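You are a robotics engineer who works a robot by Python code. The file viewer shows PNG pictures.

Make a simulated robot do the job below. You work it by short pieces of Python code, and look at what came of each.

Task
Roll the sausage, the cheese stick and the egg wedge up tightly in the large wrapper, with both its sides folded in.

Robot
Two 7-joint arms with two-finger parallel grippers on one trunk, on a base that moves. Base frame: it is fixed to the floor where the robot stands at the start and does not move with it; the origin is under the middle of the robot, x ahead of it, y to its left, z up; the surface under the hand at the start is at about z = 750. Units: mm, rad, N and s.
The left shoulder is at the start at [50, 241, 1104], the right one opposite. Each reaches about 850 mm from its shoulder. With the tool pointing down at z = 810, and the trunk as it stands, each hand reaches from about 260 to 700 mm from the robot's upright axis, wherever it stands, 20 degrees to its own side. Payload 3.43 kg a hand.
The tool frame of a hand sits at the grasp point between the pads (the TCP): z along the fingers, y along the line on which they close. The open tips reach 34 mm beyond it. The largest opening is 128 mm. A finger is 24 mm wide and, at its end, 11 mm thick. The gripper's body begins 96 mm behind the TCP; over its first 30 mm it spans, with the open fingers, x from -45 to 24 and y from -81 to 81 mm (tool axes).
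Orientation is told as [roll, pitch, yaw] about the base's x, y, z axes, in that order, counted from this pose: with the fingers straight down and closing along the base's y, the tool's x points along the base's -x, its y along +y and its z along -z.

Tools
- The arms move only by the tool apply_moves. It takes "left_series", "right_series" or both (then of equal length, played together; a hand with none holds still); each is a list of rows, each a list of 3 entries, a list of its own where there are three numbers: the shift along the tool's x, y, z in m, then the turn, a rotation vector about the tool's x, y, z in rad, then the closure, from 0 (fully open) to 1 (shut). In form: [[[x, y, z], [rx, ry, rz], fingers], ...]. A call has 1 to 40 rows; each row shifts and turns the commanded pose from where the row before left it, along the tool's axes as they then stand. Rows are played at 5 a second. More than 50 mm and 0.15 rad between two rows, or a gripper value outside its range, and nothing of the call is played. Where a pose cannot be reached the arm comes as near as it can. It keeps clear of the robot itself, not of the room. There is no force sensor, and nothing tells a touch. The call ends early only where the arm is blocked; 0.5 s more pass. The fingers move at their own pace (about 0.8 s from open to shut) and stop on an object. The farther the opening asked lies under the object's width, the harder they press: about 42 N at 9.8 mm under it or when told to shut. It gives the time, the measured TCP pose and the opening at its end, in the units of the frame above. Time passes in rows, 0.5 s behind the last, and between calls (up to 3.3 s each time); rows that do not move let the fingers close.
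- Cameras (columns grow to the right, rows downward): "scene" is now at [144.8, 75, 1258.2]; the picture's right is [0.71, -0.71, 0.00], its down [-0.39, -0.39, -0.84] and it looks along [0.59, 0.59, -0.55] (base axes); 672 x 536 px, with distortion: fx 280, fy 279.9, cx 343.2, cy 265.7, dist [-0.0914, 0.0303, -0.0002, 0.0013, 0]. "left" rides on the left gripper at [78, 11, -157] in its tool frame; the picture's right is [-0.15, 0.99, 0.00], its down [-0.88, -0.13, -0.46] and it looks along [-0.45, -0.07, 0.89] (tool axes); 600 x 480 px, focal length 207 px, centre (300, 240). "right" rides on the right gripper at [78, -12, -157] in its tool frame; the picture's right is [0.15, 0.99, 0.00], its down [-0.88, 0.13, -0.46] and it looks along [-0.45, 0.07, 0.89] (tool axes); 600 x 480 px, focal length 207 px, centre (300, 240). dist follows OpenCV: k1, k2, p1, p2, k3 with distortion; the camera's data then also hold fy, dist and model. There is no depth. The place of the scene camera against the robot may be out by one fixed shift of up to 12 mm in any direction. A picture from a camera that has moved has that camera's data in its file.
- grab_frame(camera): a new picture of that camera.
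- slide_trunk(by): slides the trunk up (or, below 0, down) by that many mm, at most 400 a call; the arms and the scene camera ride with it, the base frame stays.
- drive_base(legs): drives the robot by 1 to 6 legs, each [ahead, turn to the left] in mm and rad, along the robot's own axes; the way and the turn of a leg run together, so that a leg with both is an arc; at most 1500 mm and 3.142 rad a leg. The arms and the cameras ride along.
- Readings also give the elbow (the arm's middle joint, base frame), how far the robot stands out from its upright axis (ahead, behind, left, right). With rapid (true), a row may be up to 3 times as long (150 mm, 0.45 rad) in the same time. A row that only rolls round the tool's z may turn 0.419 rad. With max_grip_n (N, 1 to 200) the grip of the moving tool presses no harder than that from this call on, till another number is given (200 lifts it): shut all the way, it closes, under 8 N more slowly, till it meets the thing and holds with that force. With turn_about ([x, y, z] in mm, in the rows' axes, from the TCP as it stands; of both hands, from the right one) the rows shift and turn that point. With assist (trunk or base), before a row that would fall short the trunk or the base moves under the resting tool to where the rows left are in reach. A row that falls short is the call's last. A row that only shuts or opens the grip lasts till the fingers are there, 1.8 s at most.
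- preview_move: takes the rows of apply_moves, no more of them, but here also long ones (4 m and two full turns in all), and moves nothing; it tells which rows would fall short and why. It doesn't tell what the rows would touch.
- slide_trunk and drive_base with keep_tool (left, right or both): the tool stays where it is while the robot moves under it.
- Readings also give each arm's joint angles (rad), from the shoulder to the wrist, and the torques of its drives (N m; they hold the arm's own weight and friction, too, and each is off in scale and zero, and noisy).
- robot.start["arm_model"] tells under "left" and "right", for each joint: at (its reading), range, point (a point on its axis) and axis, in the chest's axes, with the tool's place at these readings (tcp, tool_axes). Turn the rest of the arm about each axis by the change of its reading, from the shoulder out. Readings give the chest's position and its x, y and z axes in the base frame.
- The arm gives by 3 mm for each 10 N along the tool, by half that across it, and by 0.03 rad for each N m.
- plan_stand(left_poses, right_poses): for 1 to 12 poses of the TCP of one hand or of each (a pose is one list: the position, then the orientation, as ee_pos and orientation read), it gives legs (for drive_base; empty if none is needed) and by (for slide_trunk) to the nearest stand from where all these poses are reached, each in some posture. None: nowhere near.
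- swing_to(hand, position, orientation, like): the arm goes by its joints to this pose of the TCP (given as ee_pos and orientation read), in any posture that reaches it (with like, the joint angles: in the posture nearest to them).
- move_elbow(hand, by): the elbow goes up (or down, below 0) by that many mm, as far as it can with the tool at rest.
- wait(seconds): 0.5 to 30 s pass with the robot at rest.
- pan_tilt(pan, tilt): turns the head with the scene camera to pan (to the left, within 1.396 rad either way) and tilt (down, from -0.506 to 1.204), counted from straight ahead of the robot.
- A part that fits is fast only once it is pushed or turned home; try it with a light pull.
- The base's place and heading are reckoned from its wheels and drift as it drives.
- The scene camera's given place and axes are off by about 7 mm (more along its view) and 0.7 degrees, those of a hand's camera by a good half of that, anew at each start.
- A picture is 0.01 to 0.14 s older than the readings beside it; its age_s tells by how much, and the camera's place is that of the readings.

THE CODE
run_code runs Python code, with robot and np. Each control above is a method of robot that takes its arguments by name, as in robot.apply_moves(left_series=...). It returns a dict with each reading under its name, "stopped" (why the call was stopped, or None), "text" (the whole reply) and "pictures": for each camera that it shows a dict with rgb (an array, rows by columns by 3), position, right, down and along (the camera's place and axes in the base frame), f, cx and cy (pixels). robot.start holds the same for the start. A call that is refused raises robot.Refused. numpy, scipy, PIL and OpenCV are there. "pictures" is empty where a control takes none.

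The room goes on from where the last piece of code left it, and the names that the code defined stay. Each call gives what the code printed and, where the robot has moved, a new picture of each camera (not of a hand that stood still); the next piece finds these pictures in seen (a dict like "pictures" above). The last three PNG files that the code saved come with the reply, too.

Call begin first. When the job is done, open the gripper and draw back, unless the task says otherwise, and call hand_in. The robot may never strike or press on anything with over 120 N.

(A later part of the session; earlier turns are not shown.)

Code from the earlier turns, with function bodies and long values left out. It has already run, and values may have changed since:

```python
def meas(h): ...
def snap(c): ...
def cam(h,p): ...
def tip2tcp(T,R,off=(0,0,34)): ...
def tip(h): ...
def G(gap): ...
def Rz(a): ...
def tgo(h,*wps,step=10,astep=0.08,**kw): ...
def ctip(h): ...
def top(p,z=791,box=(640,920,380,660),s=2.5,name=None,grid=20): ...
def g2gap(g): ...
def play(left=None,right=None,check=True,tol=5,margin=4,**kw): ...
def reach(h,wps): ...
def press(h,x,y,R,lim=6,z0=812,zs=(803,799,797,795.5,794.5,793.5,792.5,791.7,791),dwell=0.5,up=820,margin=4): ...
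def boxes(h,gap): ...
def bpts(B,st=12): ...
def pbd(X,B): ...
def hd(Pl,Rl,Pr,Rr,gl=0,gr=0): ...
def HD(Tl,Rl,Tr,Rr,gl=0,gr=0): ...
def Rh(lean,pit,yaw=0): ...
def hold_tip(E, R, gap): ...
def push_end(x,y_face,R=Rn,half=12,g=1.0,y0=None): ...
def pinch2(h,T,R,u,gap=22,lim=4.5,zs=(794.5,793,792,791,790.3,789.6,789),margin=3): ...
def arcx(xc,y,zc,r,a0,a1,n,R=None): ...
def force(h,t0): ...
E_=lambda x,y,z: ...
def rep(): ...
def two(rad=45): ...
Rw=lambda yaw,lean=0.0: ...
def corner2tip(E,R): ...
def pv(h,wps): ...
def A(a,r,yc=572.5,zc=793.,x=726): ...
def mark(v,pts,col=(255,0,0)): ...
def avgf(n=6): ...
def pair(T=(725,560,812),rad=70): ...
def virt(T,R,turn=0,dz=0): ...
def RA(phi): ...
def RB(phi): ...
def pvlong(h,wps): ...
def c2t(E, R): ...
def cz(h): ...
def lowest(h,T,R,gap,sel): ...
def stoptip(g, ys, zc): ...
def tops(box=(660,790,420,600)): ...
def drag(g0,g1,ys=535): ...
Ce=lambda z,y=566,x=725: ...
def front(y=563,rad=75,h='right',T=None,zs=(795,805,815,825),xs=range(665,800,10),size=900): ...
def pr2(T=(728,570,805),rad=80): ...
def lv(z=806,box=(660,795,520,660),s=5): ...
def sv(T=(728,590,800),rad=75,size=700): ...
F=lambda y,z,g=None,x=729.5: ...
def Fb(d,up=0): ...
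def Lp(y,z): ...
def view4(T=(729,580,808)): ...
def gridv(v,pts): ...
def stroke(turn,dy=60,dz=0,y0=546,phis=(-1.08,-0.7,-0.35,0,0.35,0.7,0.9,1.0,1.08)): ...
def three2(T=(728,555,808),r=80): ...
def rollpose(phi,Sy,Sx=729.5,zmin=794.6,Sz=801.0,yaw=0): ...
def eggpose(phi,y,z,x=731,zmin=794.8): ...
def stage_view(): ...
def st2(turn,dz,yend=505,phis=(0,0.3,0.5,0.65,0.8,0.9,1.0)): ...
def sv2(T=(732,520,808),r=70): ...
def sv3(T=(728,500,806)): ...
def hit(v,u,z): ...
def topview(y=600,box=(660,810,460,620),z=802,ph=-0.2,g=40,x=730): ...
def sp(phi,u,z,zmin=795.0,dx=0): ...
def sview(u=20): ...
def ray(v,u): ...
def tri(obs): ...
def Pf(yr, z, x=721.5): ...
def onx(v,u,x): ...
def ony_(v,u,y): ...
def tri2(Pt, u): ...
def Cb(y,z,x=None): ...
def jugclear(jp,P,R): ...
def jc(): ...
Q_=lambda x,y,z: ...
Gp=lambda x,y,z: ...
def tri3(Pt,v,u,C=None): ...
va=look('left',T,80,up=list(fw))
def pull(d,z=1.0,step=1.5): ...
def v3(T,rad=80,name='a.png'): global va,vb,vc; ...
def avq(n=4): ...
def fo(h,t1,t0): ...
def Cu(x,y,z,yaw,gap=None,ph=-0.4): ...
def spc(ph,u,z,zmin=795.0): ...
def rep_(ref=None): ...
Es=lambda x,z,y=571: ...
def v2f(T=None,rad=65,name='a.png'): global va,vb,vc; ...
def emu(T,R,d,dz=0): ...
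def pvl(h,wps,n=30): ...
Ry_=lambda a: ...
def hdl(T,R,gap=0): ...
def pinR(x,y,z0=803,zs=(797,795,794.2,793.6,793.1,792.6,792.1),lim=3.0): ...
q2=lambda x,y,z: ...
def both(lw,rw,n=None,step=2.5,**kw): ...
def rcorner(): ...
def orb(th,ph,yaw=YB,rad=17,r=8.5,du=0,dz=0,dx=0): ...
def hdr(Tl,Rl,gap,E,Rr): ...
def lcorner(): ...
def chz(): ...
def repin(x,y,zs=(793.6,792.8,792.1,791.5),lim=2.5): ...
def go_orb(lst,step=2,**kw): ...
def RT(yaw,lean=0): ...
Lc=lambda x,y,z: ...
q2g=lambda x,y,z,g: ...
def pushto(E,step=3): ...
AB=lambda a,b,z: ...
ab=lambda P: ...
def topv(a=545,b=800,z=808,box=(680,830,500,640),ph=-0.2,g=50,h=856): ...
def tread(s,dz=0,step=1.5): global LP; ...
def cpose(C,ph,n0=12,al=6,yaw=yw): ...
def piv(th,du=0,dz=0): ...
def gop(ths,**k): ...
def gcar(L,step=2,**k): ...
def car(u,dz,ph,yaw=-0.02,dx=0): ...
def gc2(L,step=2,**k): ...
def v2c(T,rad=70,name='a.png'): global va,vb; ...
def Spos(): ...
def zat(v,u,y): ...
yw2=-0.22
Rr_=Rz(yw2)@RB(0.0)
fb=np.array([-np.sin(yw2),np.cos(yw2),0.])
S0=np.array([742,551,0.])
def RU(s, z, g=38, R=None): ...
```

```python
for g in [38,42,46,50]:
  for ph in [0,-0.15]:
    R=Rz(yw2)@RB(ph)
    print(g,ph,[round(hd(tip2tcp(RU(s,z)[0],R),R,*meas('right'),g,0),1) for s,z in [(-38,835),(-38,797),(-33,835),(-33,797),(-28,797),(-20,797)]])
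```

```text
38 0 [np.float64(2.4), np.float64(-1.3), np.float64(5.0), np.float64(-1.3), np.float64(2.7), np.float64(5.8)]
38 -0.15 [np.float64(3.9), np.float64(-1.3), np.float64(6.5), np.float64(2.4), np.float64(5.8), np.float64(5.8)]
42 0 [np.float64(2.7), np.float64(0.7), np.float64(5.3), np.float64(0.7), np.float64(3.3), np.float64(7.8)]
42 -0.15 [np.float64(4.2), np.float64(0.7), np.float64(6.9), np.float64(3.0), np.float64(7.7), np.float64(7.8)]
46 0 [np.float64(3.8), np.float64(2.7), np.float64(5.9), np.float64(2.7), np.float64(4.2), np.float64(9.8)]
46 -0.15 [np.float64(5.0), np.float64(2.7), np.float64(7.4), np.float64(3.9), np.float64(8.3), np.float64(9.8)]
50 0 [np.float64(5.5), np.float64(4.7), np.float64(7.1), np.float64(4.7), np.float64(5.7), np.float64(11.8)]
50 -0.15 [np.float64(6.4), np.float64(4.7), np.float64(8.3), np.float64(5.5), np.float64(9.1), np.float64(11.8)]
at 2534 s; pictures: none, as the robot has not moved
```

```python
Rv=Rz(-0.25)@RB(0.0)
fb=np.array([np.sin(0.25),np.cos(0.25),0.])
TP=np.array([750,577,830.])
tgo('left',(TP+[0,0,15],Rv,1.0),step=12)
tgo('left',(TP+[0,0,-12],Rv,1.0),step=5)
a0,b0=avq(3)
TP[2]=818
def mv(s=0,dz=0,step=1.5,g=1.0,R=None):
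    global TP
    TP=TP+s*fb+np.array([0,0,dz]); tgo('left',(TP,Rv if R is None else R,g),step=step,check=False,tol=8,margin=2); a1,b1=avq(1)
    f=fo('left',a1,a0); print(np.round(TP,1),np.round(tip('left'),1),f,fo('right',b1,b0)); return f
for i in range(9):
    f=mv(0,-3 if i<2 else -1.2)
    if f[2]<-0.9: break
v3([745,560,806],70,'a.png')
```

```text
[750. 577. 815.] [748.8 575.1 815.9] [0.17 0.03 0.1 ] [ 0.39  0.25 -0.44]
[750. 577. 812.] [748.8 576.3 812. ] [ 0.03  0.27 -0.04] [ 0.48 -0.76  0.58]
[750.  577.  810.8] [748.4 576.  812.2] [ 0.02 -0.08 -0.37] [ 0.14 -0.21  0.17]
[750.  577.  809.6] [748.8 575.3 810.9] [-0.01  0.17 -0.05] [0.07 0.26 0.37]
[750.  577.  808.4] [748.5 575.5 810.9] [-0.14  0.03 -0.47] [ 0.24  0.41 -0.19]
[750.  577.  807.2] [749.2 575.5 809.7] [ 0.24 -0.69 -1.88] [ 0.15 -0.36  0.39]
at 2545 s; pictures: scene, left, a.png
```

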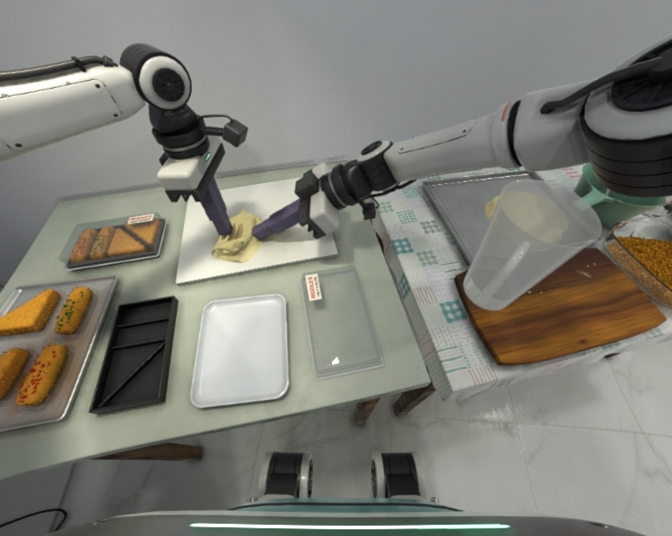

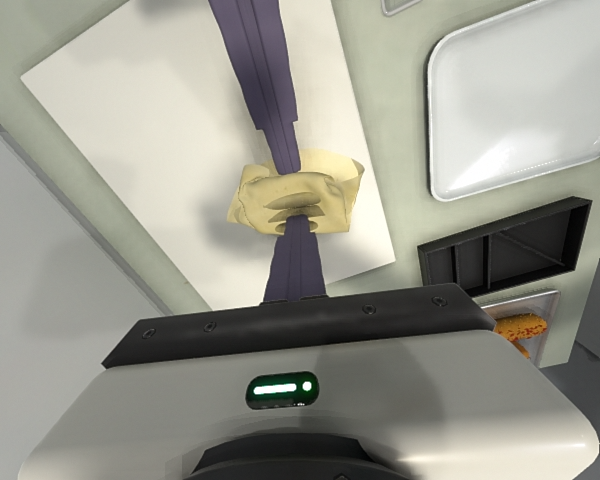

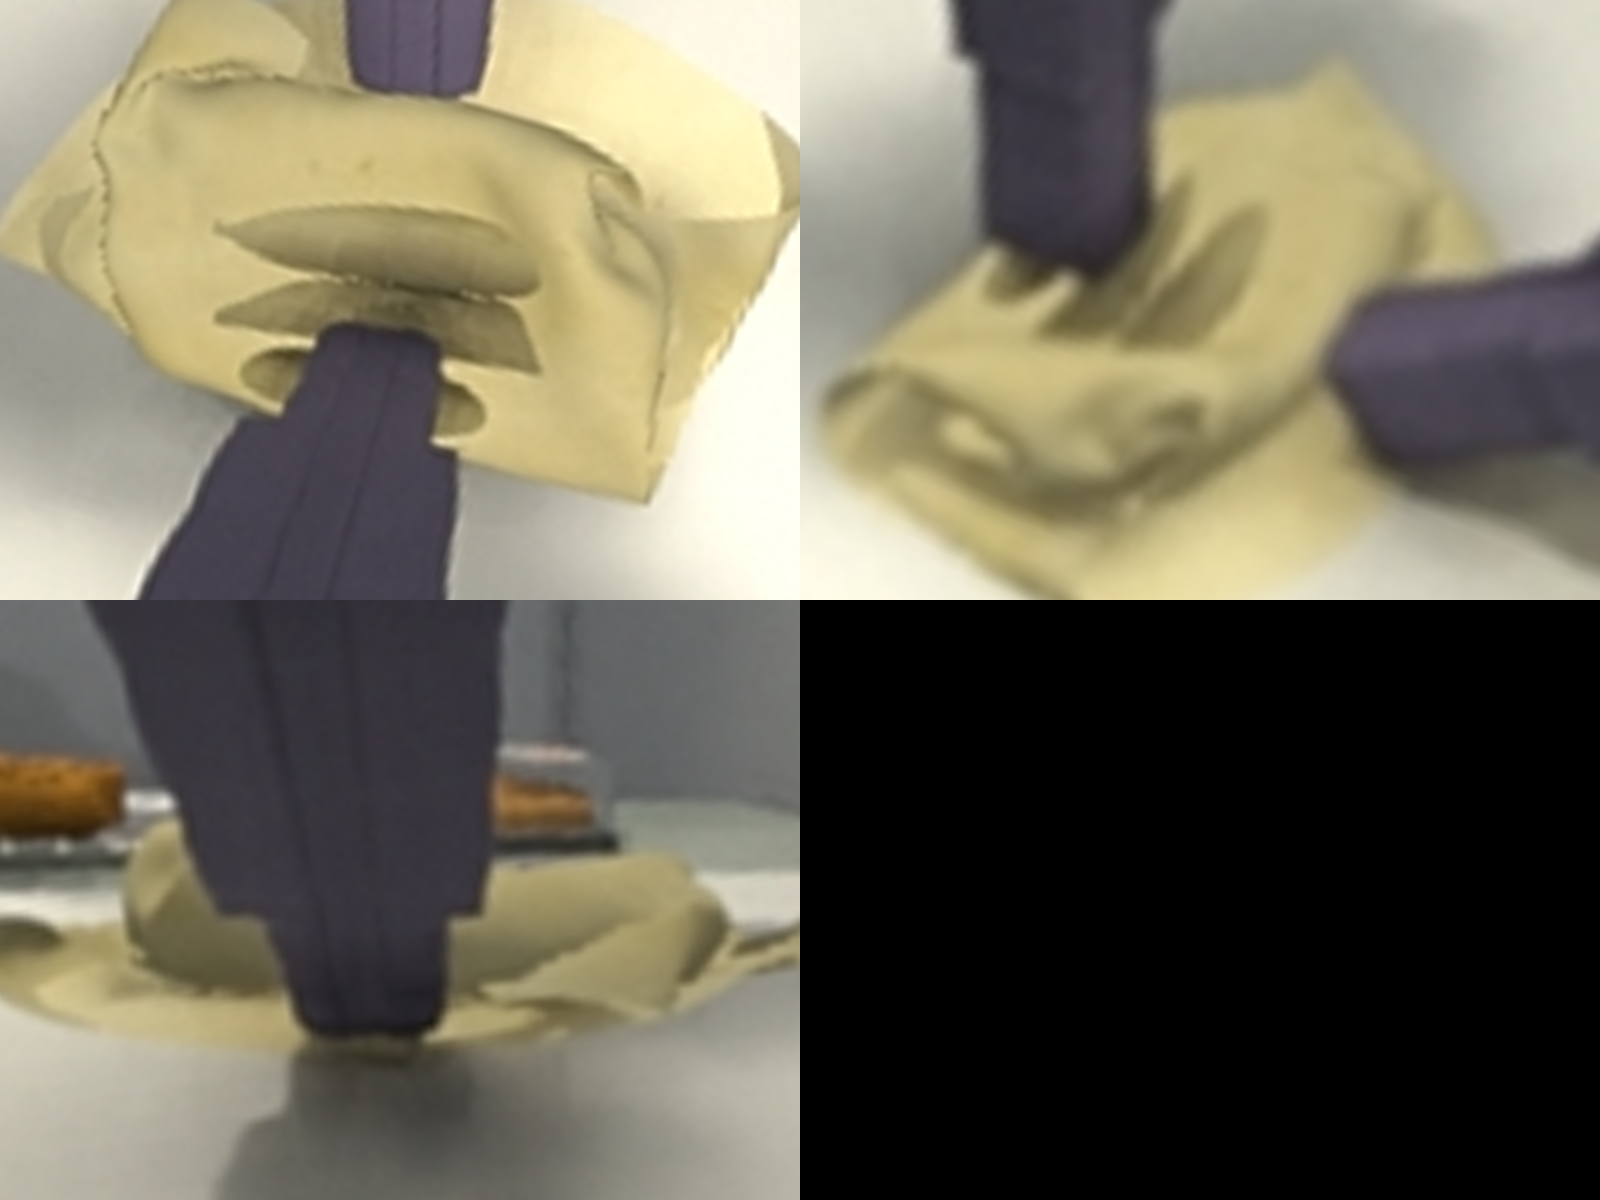

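```python
def ftread(s,n,F=1.2,k=0.4,zmin=803,g=1.0,R=None):
    dz=0
    for i in range(n):
        if TP[2]+dz<zmin: dz=zmin-TP[2]
        f=mv(s,dz,g=g,R=R)
        dz=float(np.clip((-f[2]-F)*k,-0.8,1.2))
ftread(3,6)
v3([745,560,806],70,'a.png')
```

```text
[750.7 579.9 807.2] [750.  579.  808.6] [-0.08 -0.43 -1.49] [-0.07  0.06 -0.15]
[751.5 582.8 807.3] [751.2 581.6 807.5] [-0.27  0.14 -0.49] [ 0.38  0.66 -0.57]
[752.2 585.7 807. ] [750.  585.9 807.9] [ 0.06 -0.26 -0.37] [ 0.2  -0.02 -0.36]
[753.  588.6 806.7] [752.4 588.4 808. ] [ 0.1  -0.01 -0.21] [ 0.4   0.39 -0.42]
[753.7 591.5 806.3] [751.5 590.1 807.7] [-0.29  0.54 -0.98] [ 0.38  0.81 -0.43]
[754.5 594.4 806.2] [753.8 594.3 807.7] [ 0.08  0.07 -1.34] [ 0.16  0.18 -0.48]
at 2554 s; pictures: scene, left, a.png
```

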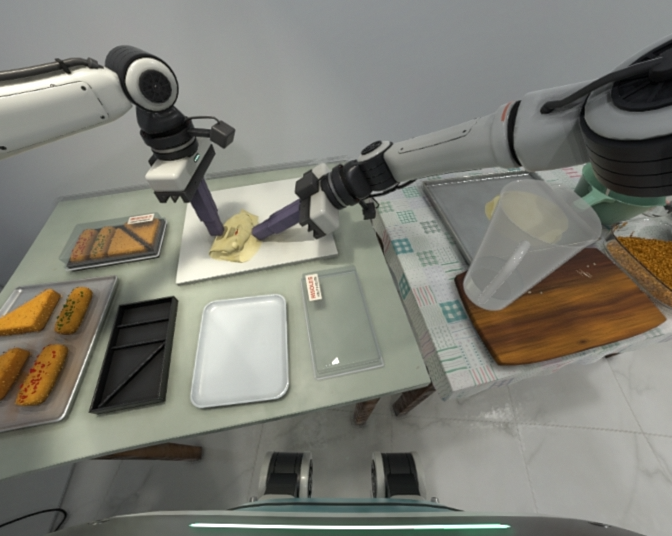

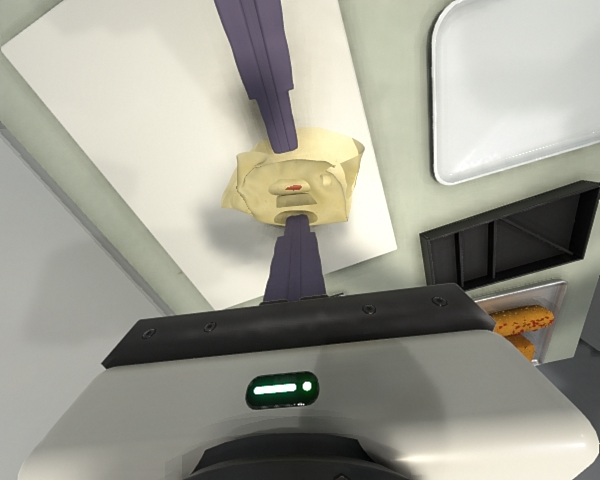

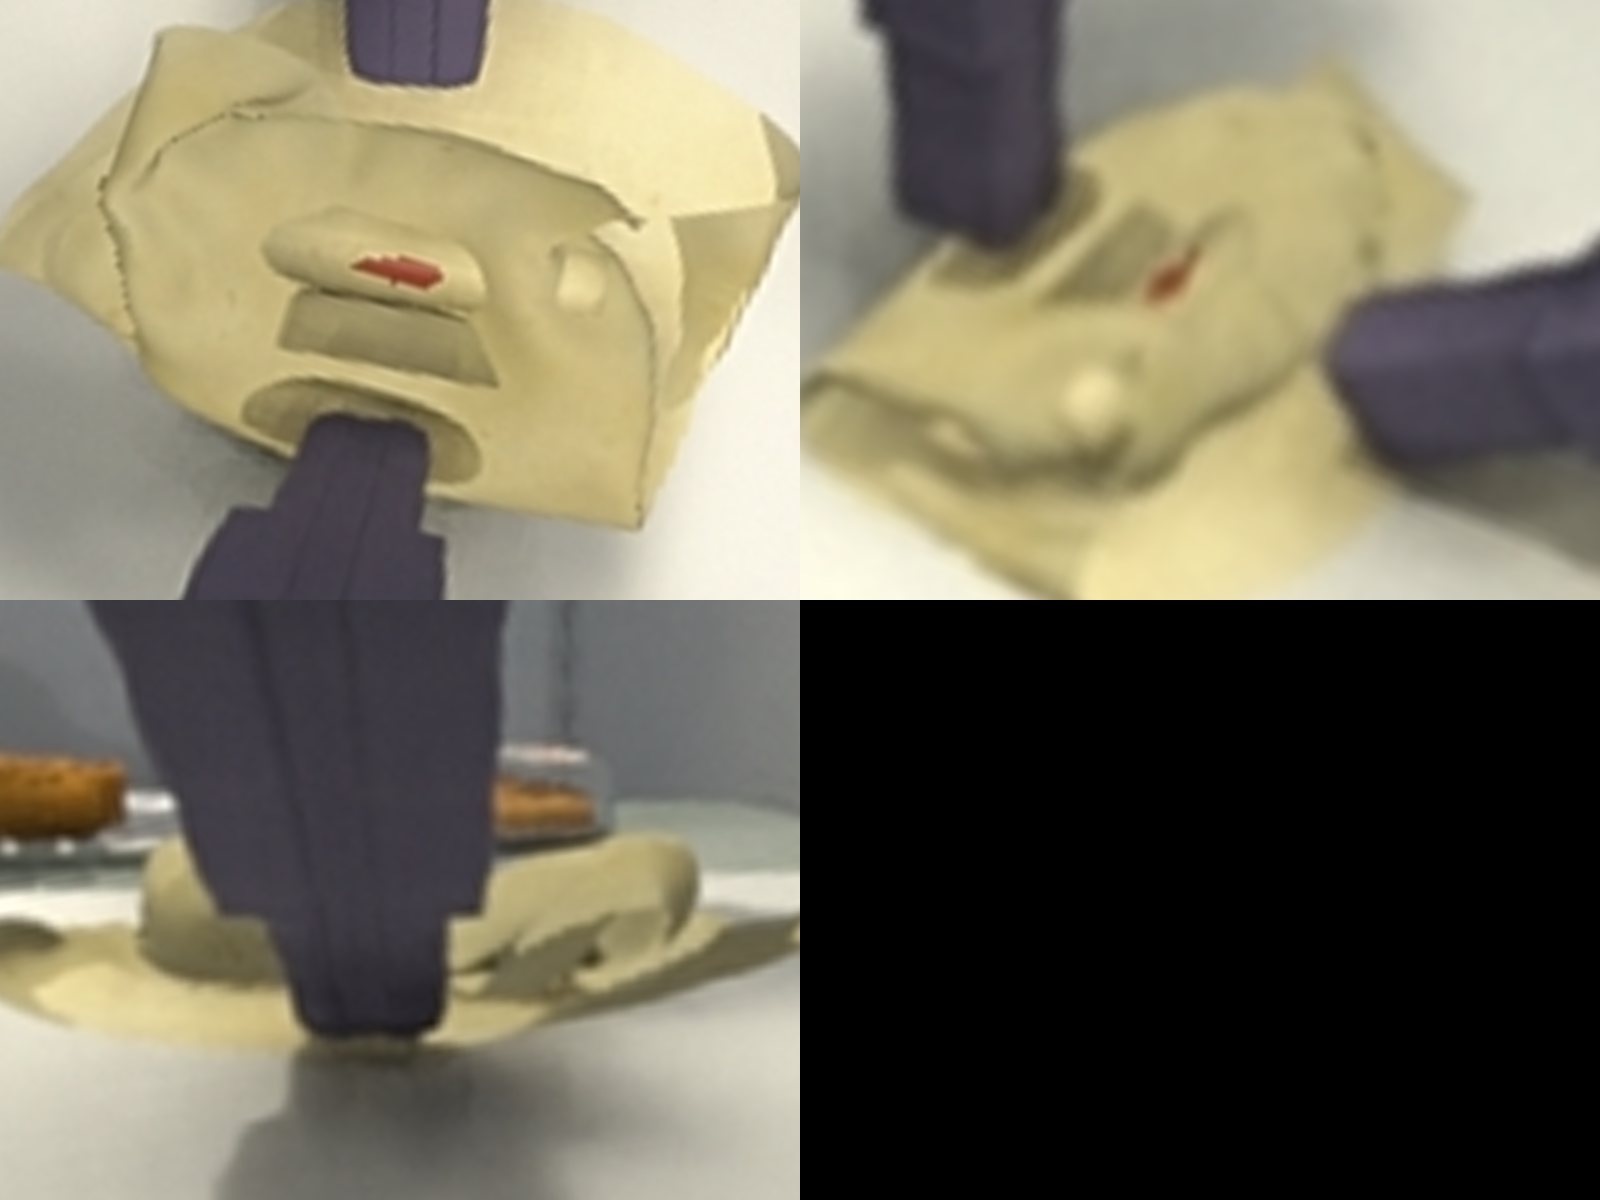

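```python
mv(0,16,step=4)
pl=topv(545,822,z=803,box=(670,820,480,620))
v3([742,550,803],70,'a.png')
```

```text
[754.5 594.4 822.2] [754.2 594.4 822.8] [ 0.83 -0.66 -1.53] [ 0.45  0.63 -0.03]
[ 741.  588. 1066.]
at 2557 s; pictures: scene, left, b.png, a.png
```

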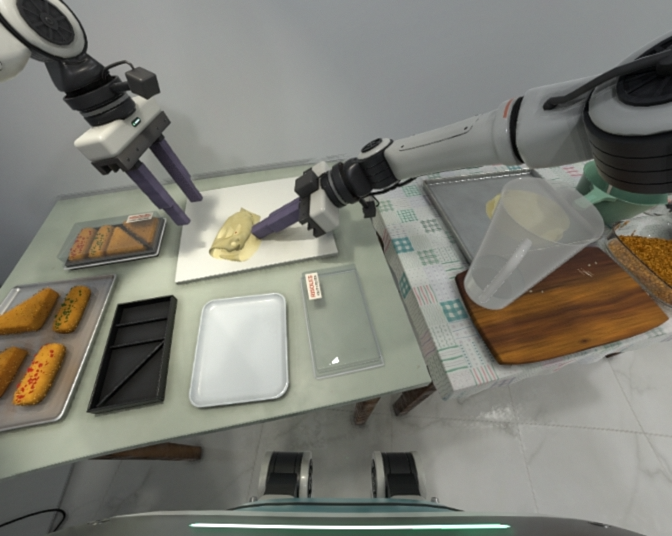

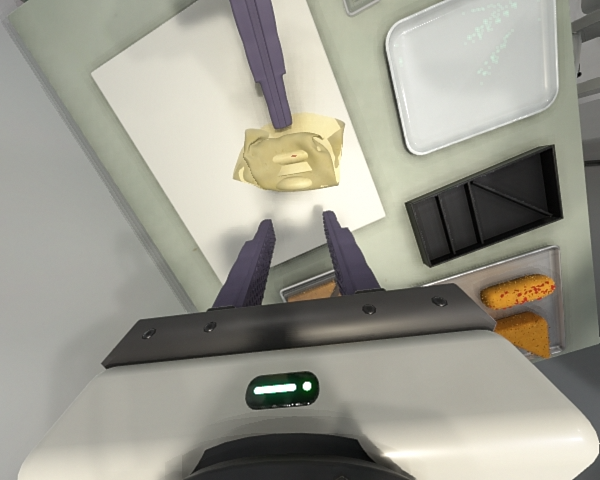

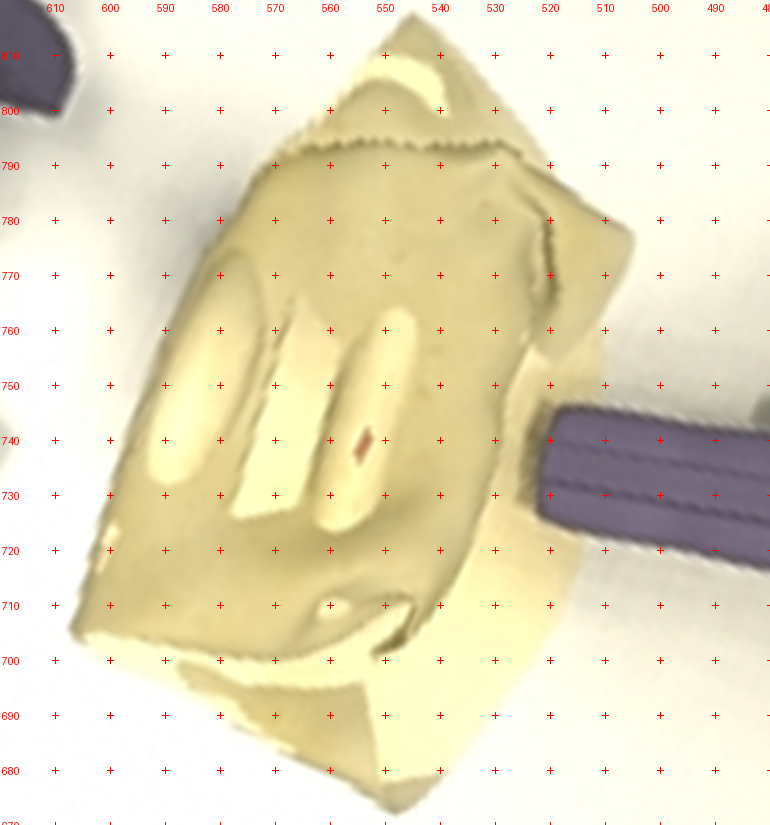

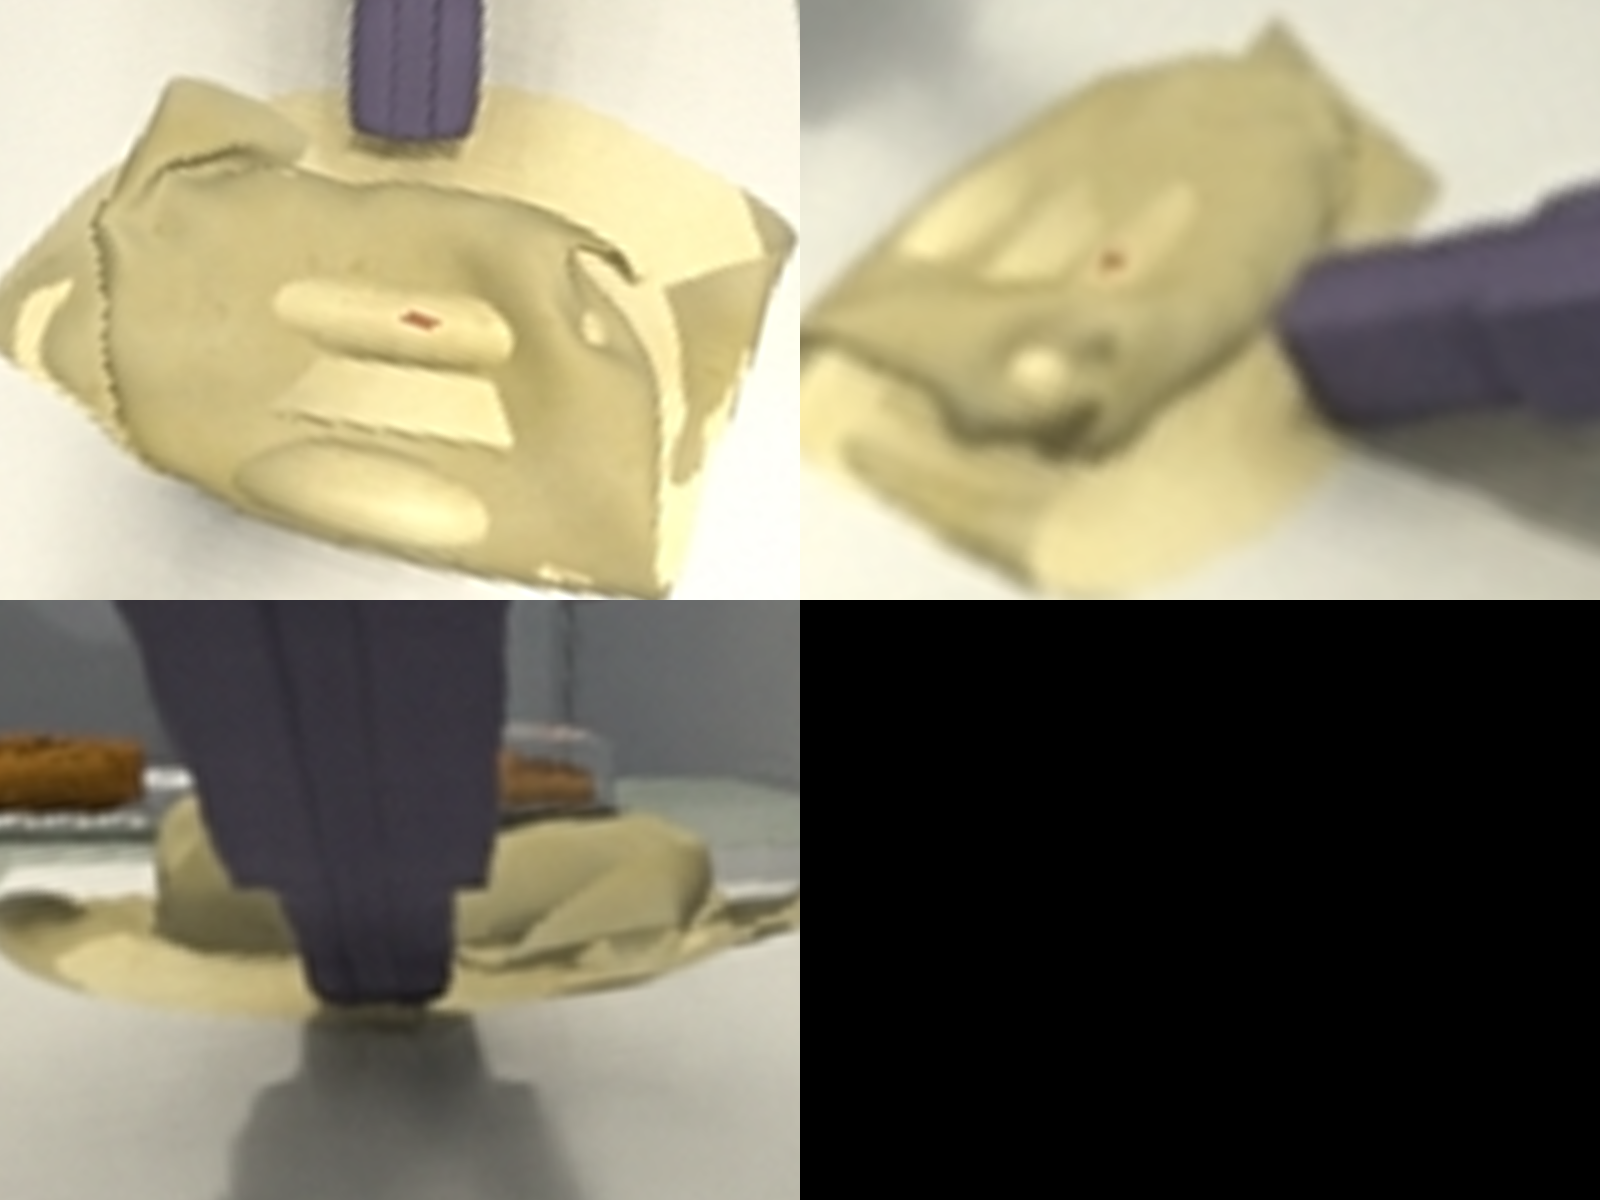

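```python
yw2=-0.22
Rv=Rz(yw2)@RB(-0.1)
fb=np.array([-np.sin(yw2),np.cos(yw2),0.])
S0=np.array([742,552,0.])
TP=S0+fb*(-40)+[0,0,822]
for T in [S0+fb*(-20)+[0,0,850],S0+fb*(-32)+[0,0,835],TP,TP-[0,0,26]]:
    print(np.round(T,1),round(hd(tip2tcp(T,Rv),Rv,*meas('right'),52,0),1))
tgo('left',(S0+fb*(-10)+[0,0,850],Rv,G(52)),(S0+fb*(-30)+[0,0,835],Rv,G(52)),(TP,Rv,G(52)),step=8,max_grip_n=200)
a0,b0=avq(3)
v3([735,525,803],70,'a.png')
print(tip('left'))
```

```text
[737.6 532.5 850. ] 27.2
[735.  520.8 835. ] 9.6
[733.3 513.  822. ] 6.1
[733.3 513.  796. ] 6.1
[731.554 512.973 822.784]
at 2562 s; pictures: scene, left, a.png
```

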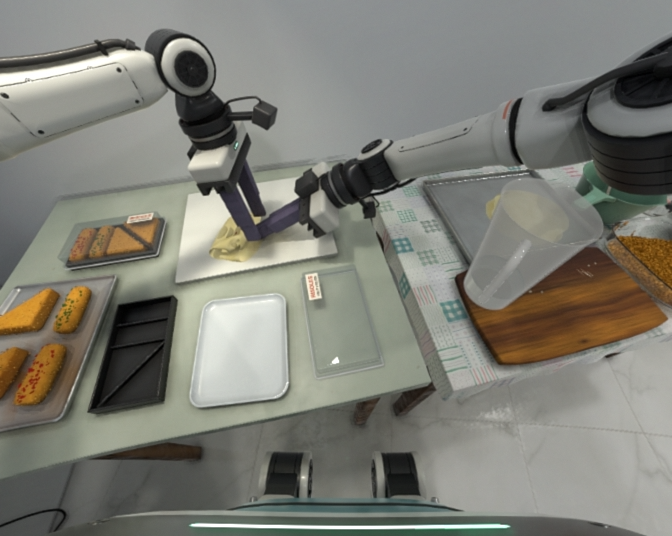

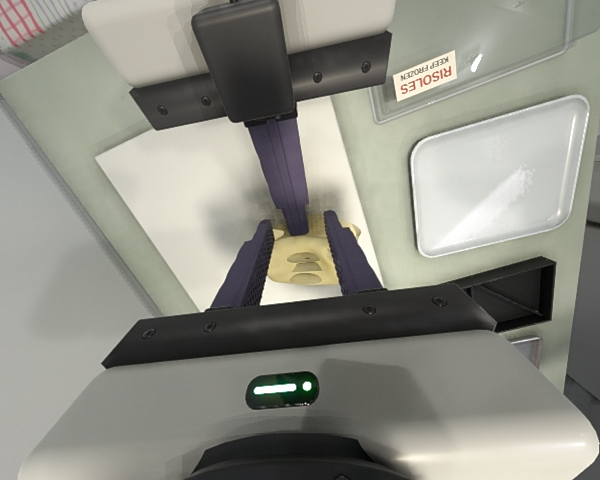

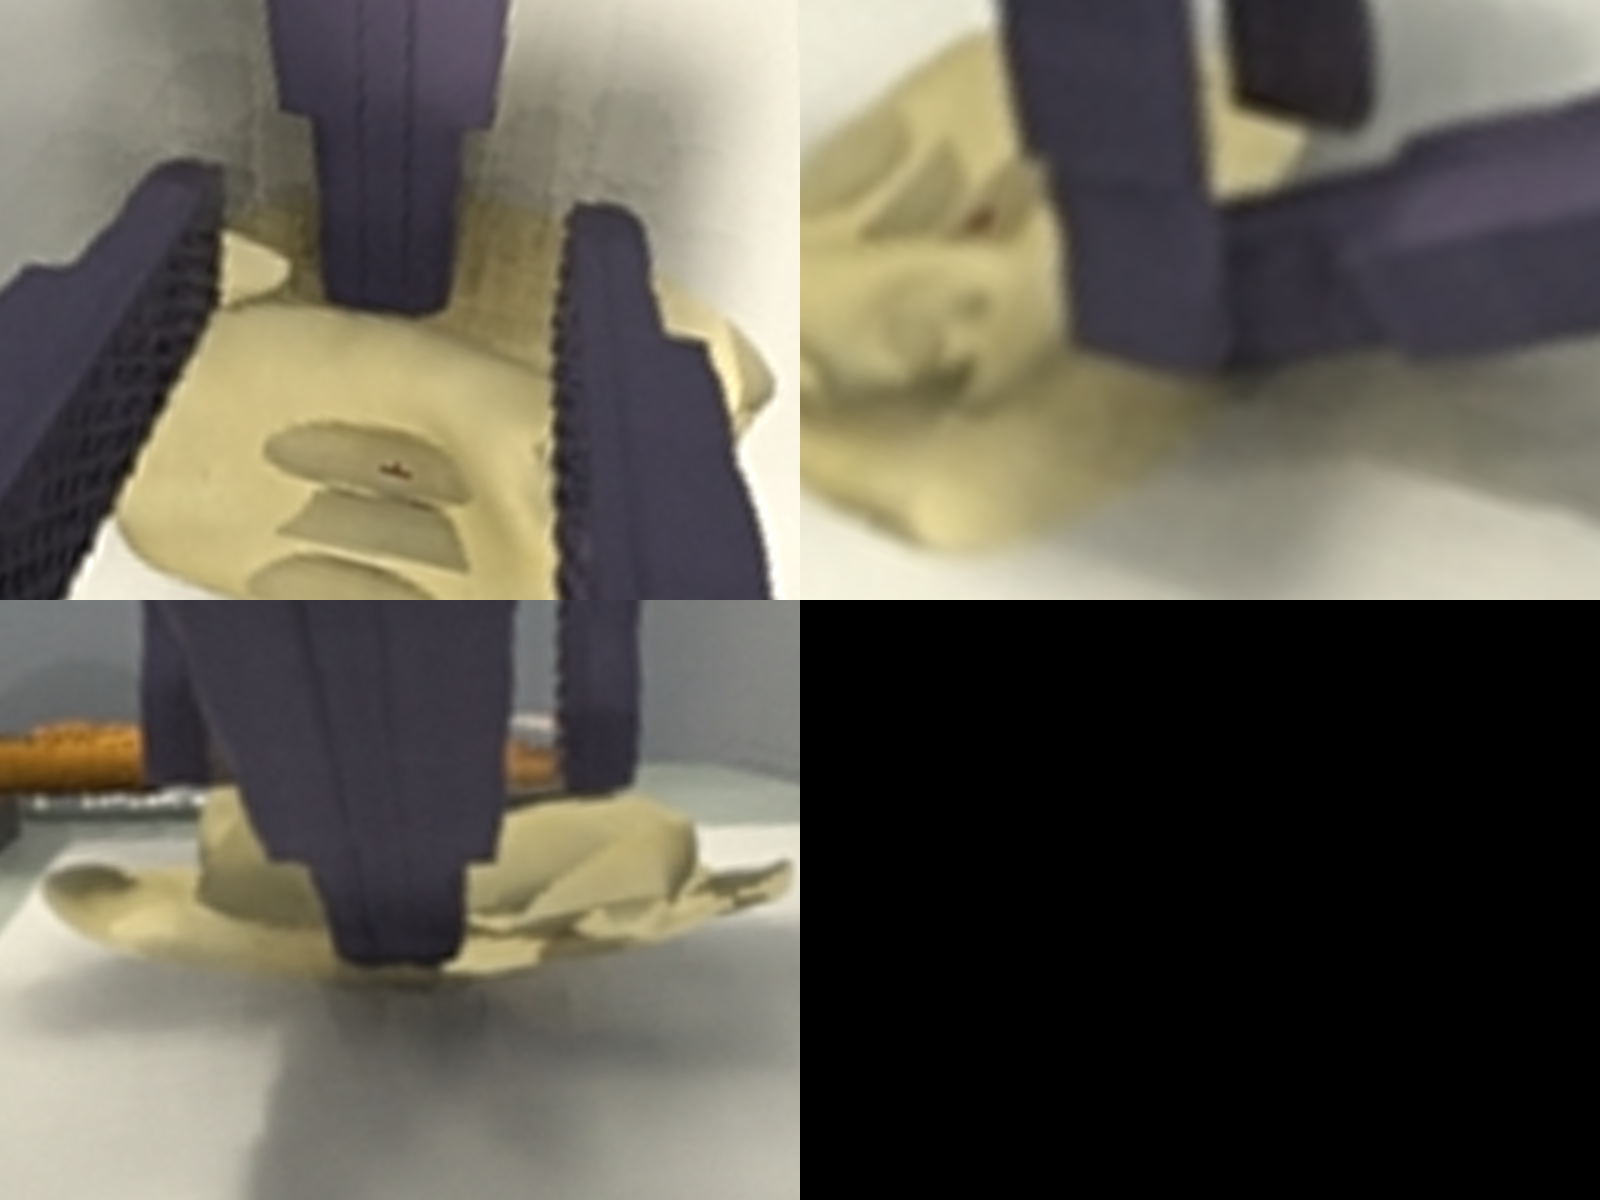

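```python
g52=G(52)
mv(0,-15,step=4,g=g52)
mv(0,-7,step=2,g=g52)
mv(0,-3,step=1.5,g=g52)
v3([735,530,803],70,'a.png')
for i in range(3): mv(6,0,step=2,g=g52)
v3([738,540,803],70,'b.png')
```

```text
[733.3 513.  807. ] [733.8 511.7 808.4] [-0.41  0.31  0.74] [-0.21 -0.55  0.36]
[733.3 513.  800. ] [731.4 511.3 801.5] [-0.27  0.3   0.81] [-0.39  0.22  0.19]
[733.3 513.  797. ] [732.4 513.3 799.2] [-0.34  0.33  0.48] [-0.27 -0.03 -0.46]
[734.6 518.8 797. ] [733.4 517.9 797.8] [-0.23 -0.09 -0.03] [-0.75 -0.26  0.09]
[735.9 524.7 797. ] [734.  523.8 799.5] [-0.13  0.1   0.3 ] [-0.04  0.19  0.16]
[737.2 530.5 797. ] [735.9 530.2 799. ] [-0.51  0.38 -0.18] [ 0.19 -0.01 -0.13]
at 2571 s; pictures: scene, left, a.png, b.png
```

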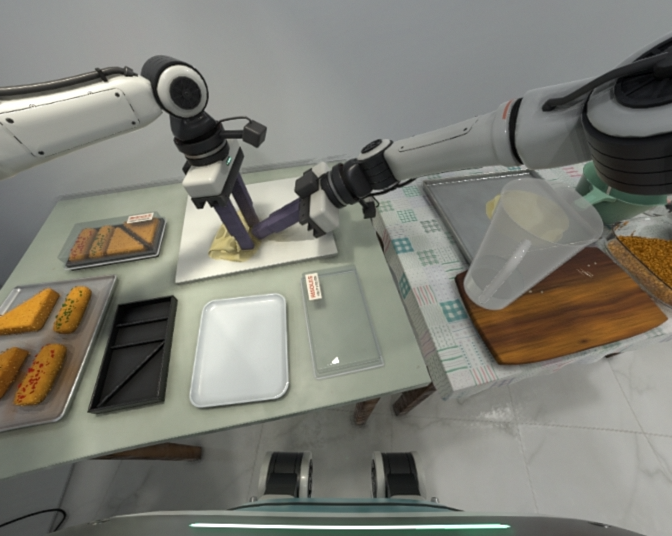

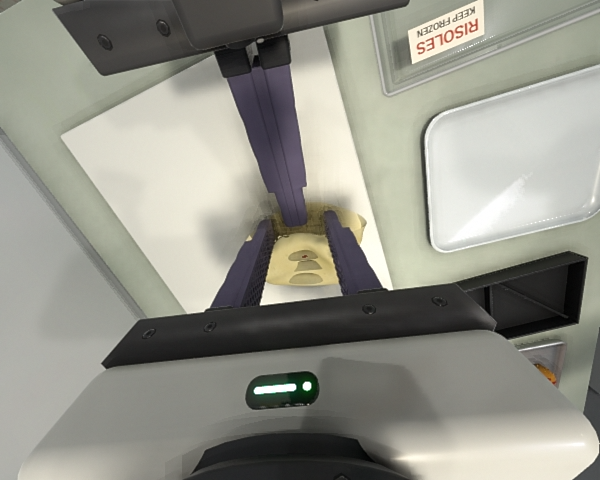

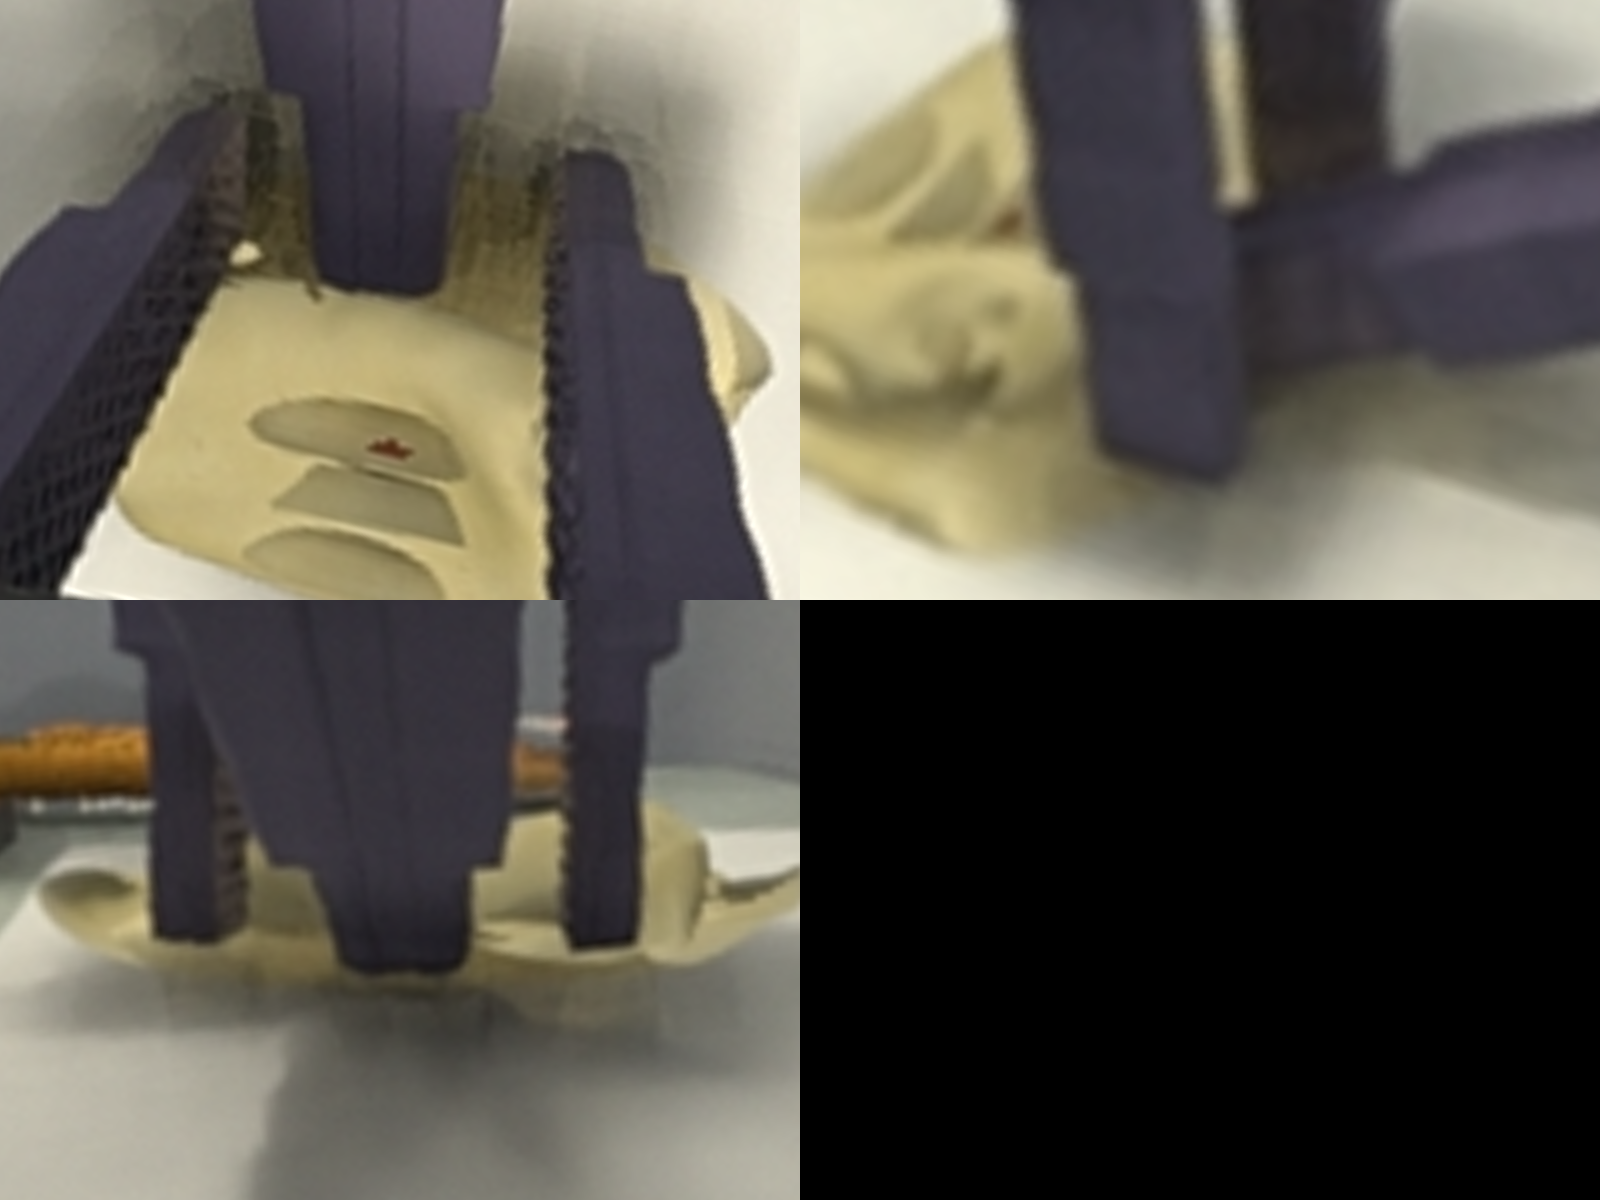

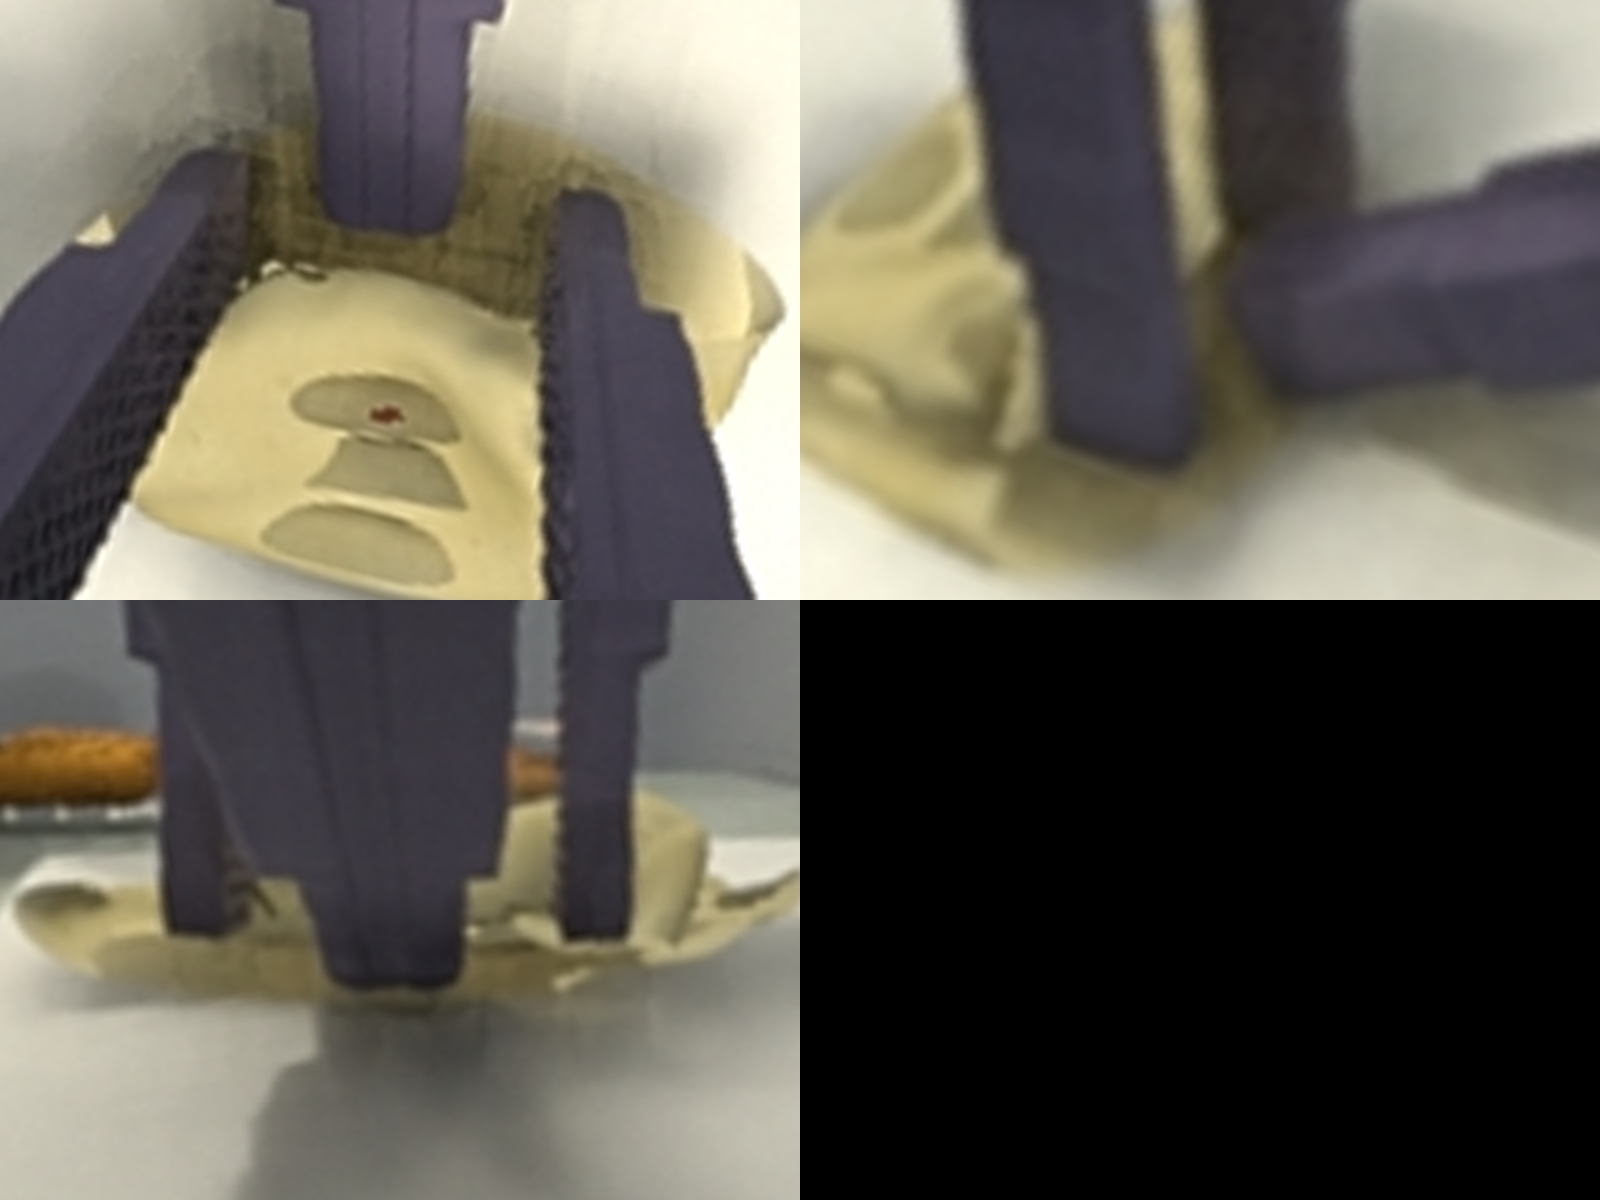

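```python
for nm,px,z in [('saus',(385,413),808),('cheese',(390,475),805),('egg',(360,540),809),('nose',(400,275),802),('rear',(330,570),803)]:
    print(nm,np.round(hit(va,px,z),1))
pl=cam('left',snap('left')); top(pl,804,(670,820,480,620),5.5,None,10).save('b.png')
```

```text
saus [742.7 559.  808. ]
cheese [744.  572.8 805. ]
egg [750.6 583.4 809. ]
nose [737.5 535.7 802. ]
rear [758.5 592.9 803. ]
at 2571 s; pictures: b.png
```

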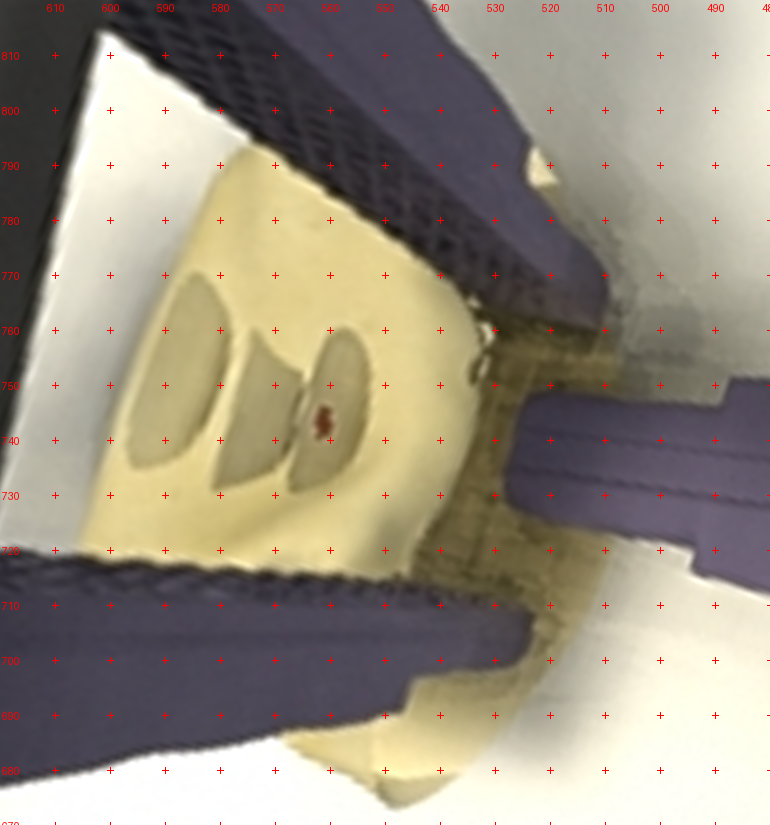

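```python
g44=G(42)
mv(4,0,step=2,g=g44)
for i in range(2): mv(5,0,step=2,g=g44)
v3([742,555,803],70,'a.png')
pl=cam('left',snap('left')); top(pl,804,(670,820,490,630),5.5,None,10).save('b.png')
```

```text
[738.1 534.4 797. ] [737.3 532.7 798.4] [-0.31  0.28 -0.21] [-0.55 -0.41 -0.23]
[739.2 539.3 797. ] [738.6 539.2 797.8] [ 0.29 -0.28 -0.71] [-0.58 -0.67  0.27]
[740.3 544.2 797. ] [739.  543.  799.1] [ 0.24  0.3  -0.32] [ 0.26  0.01 -0.27]
at 2575 s; pictures: scene, left, a.png, b.png
```

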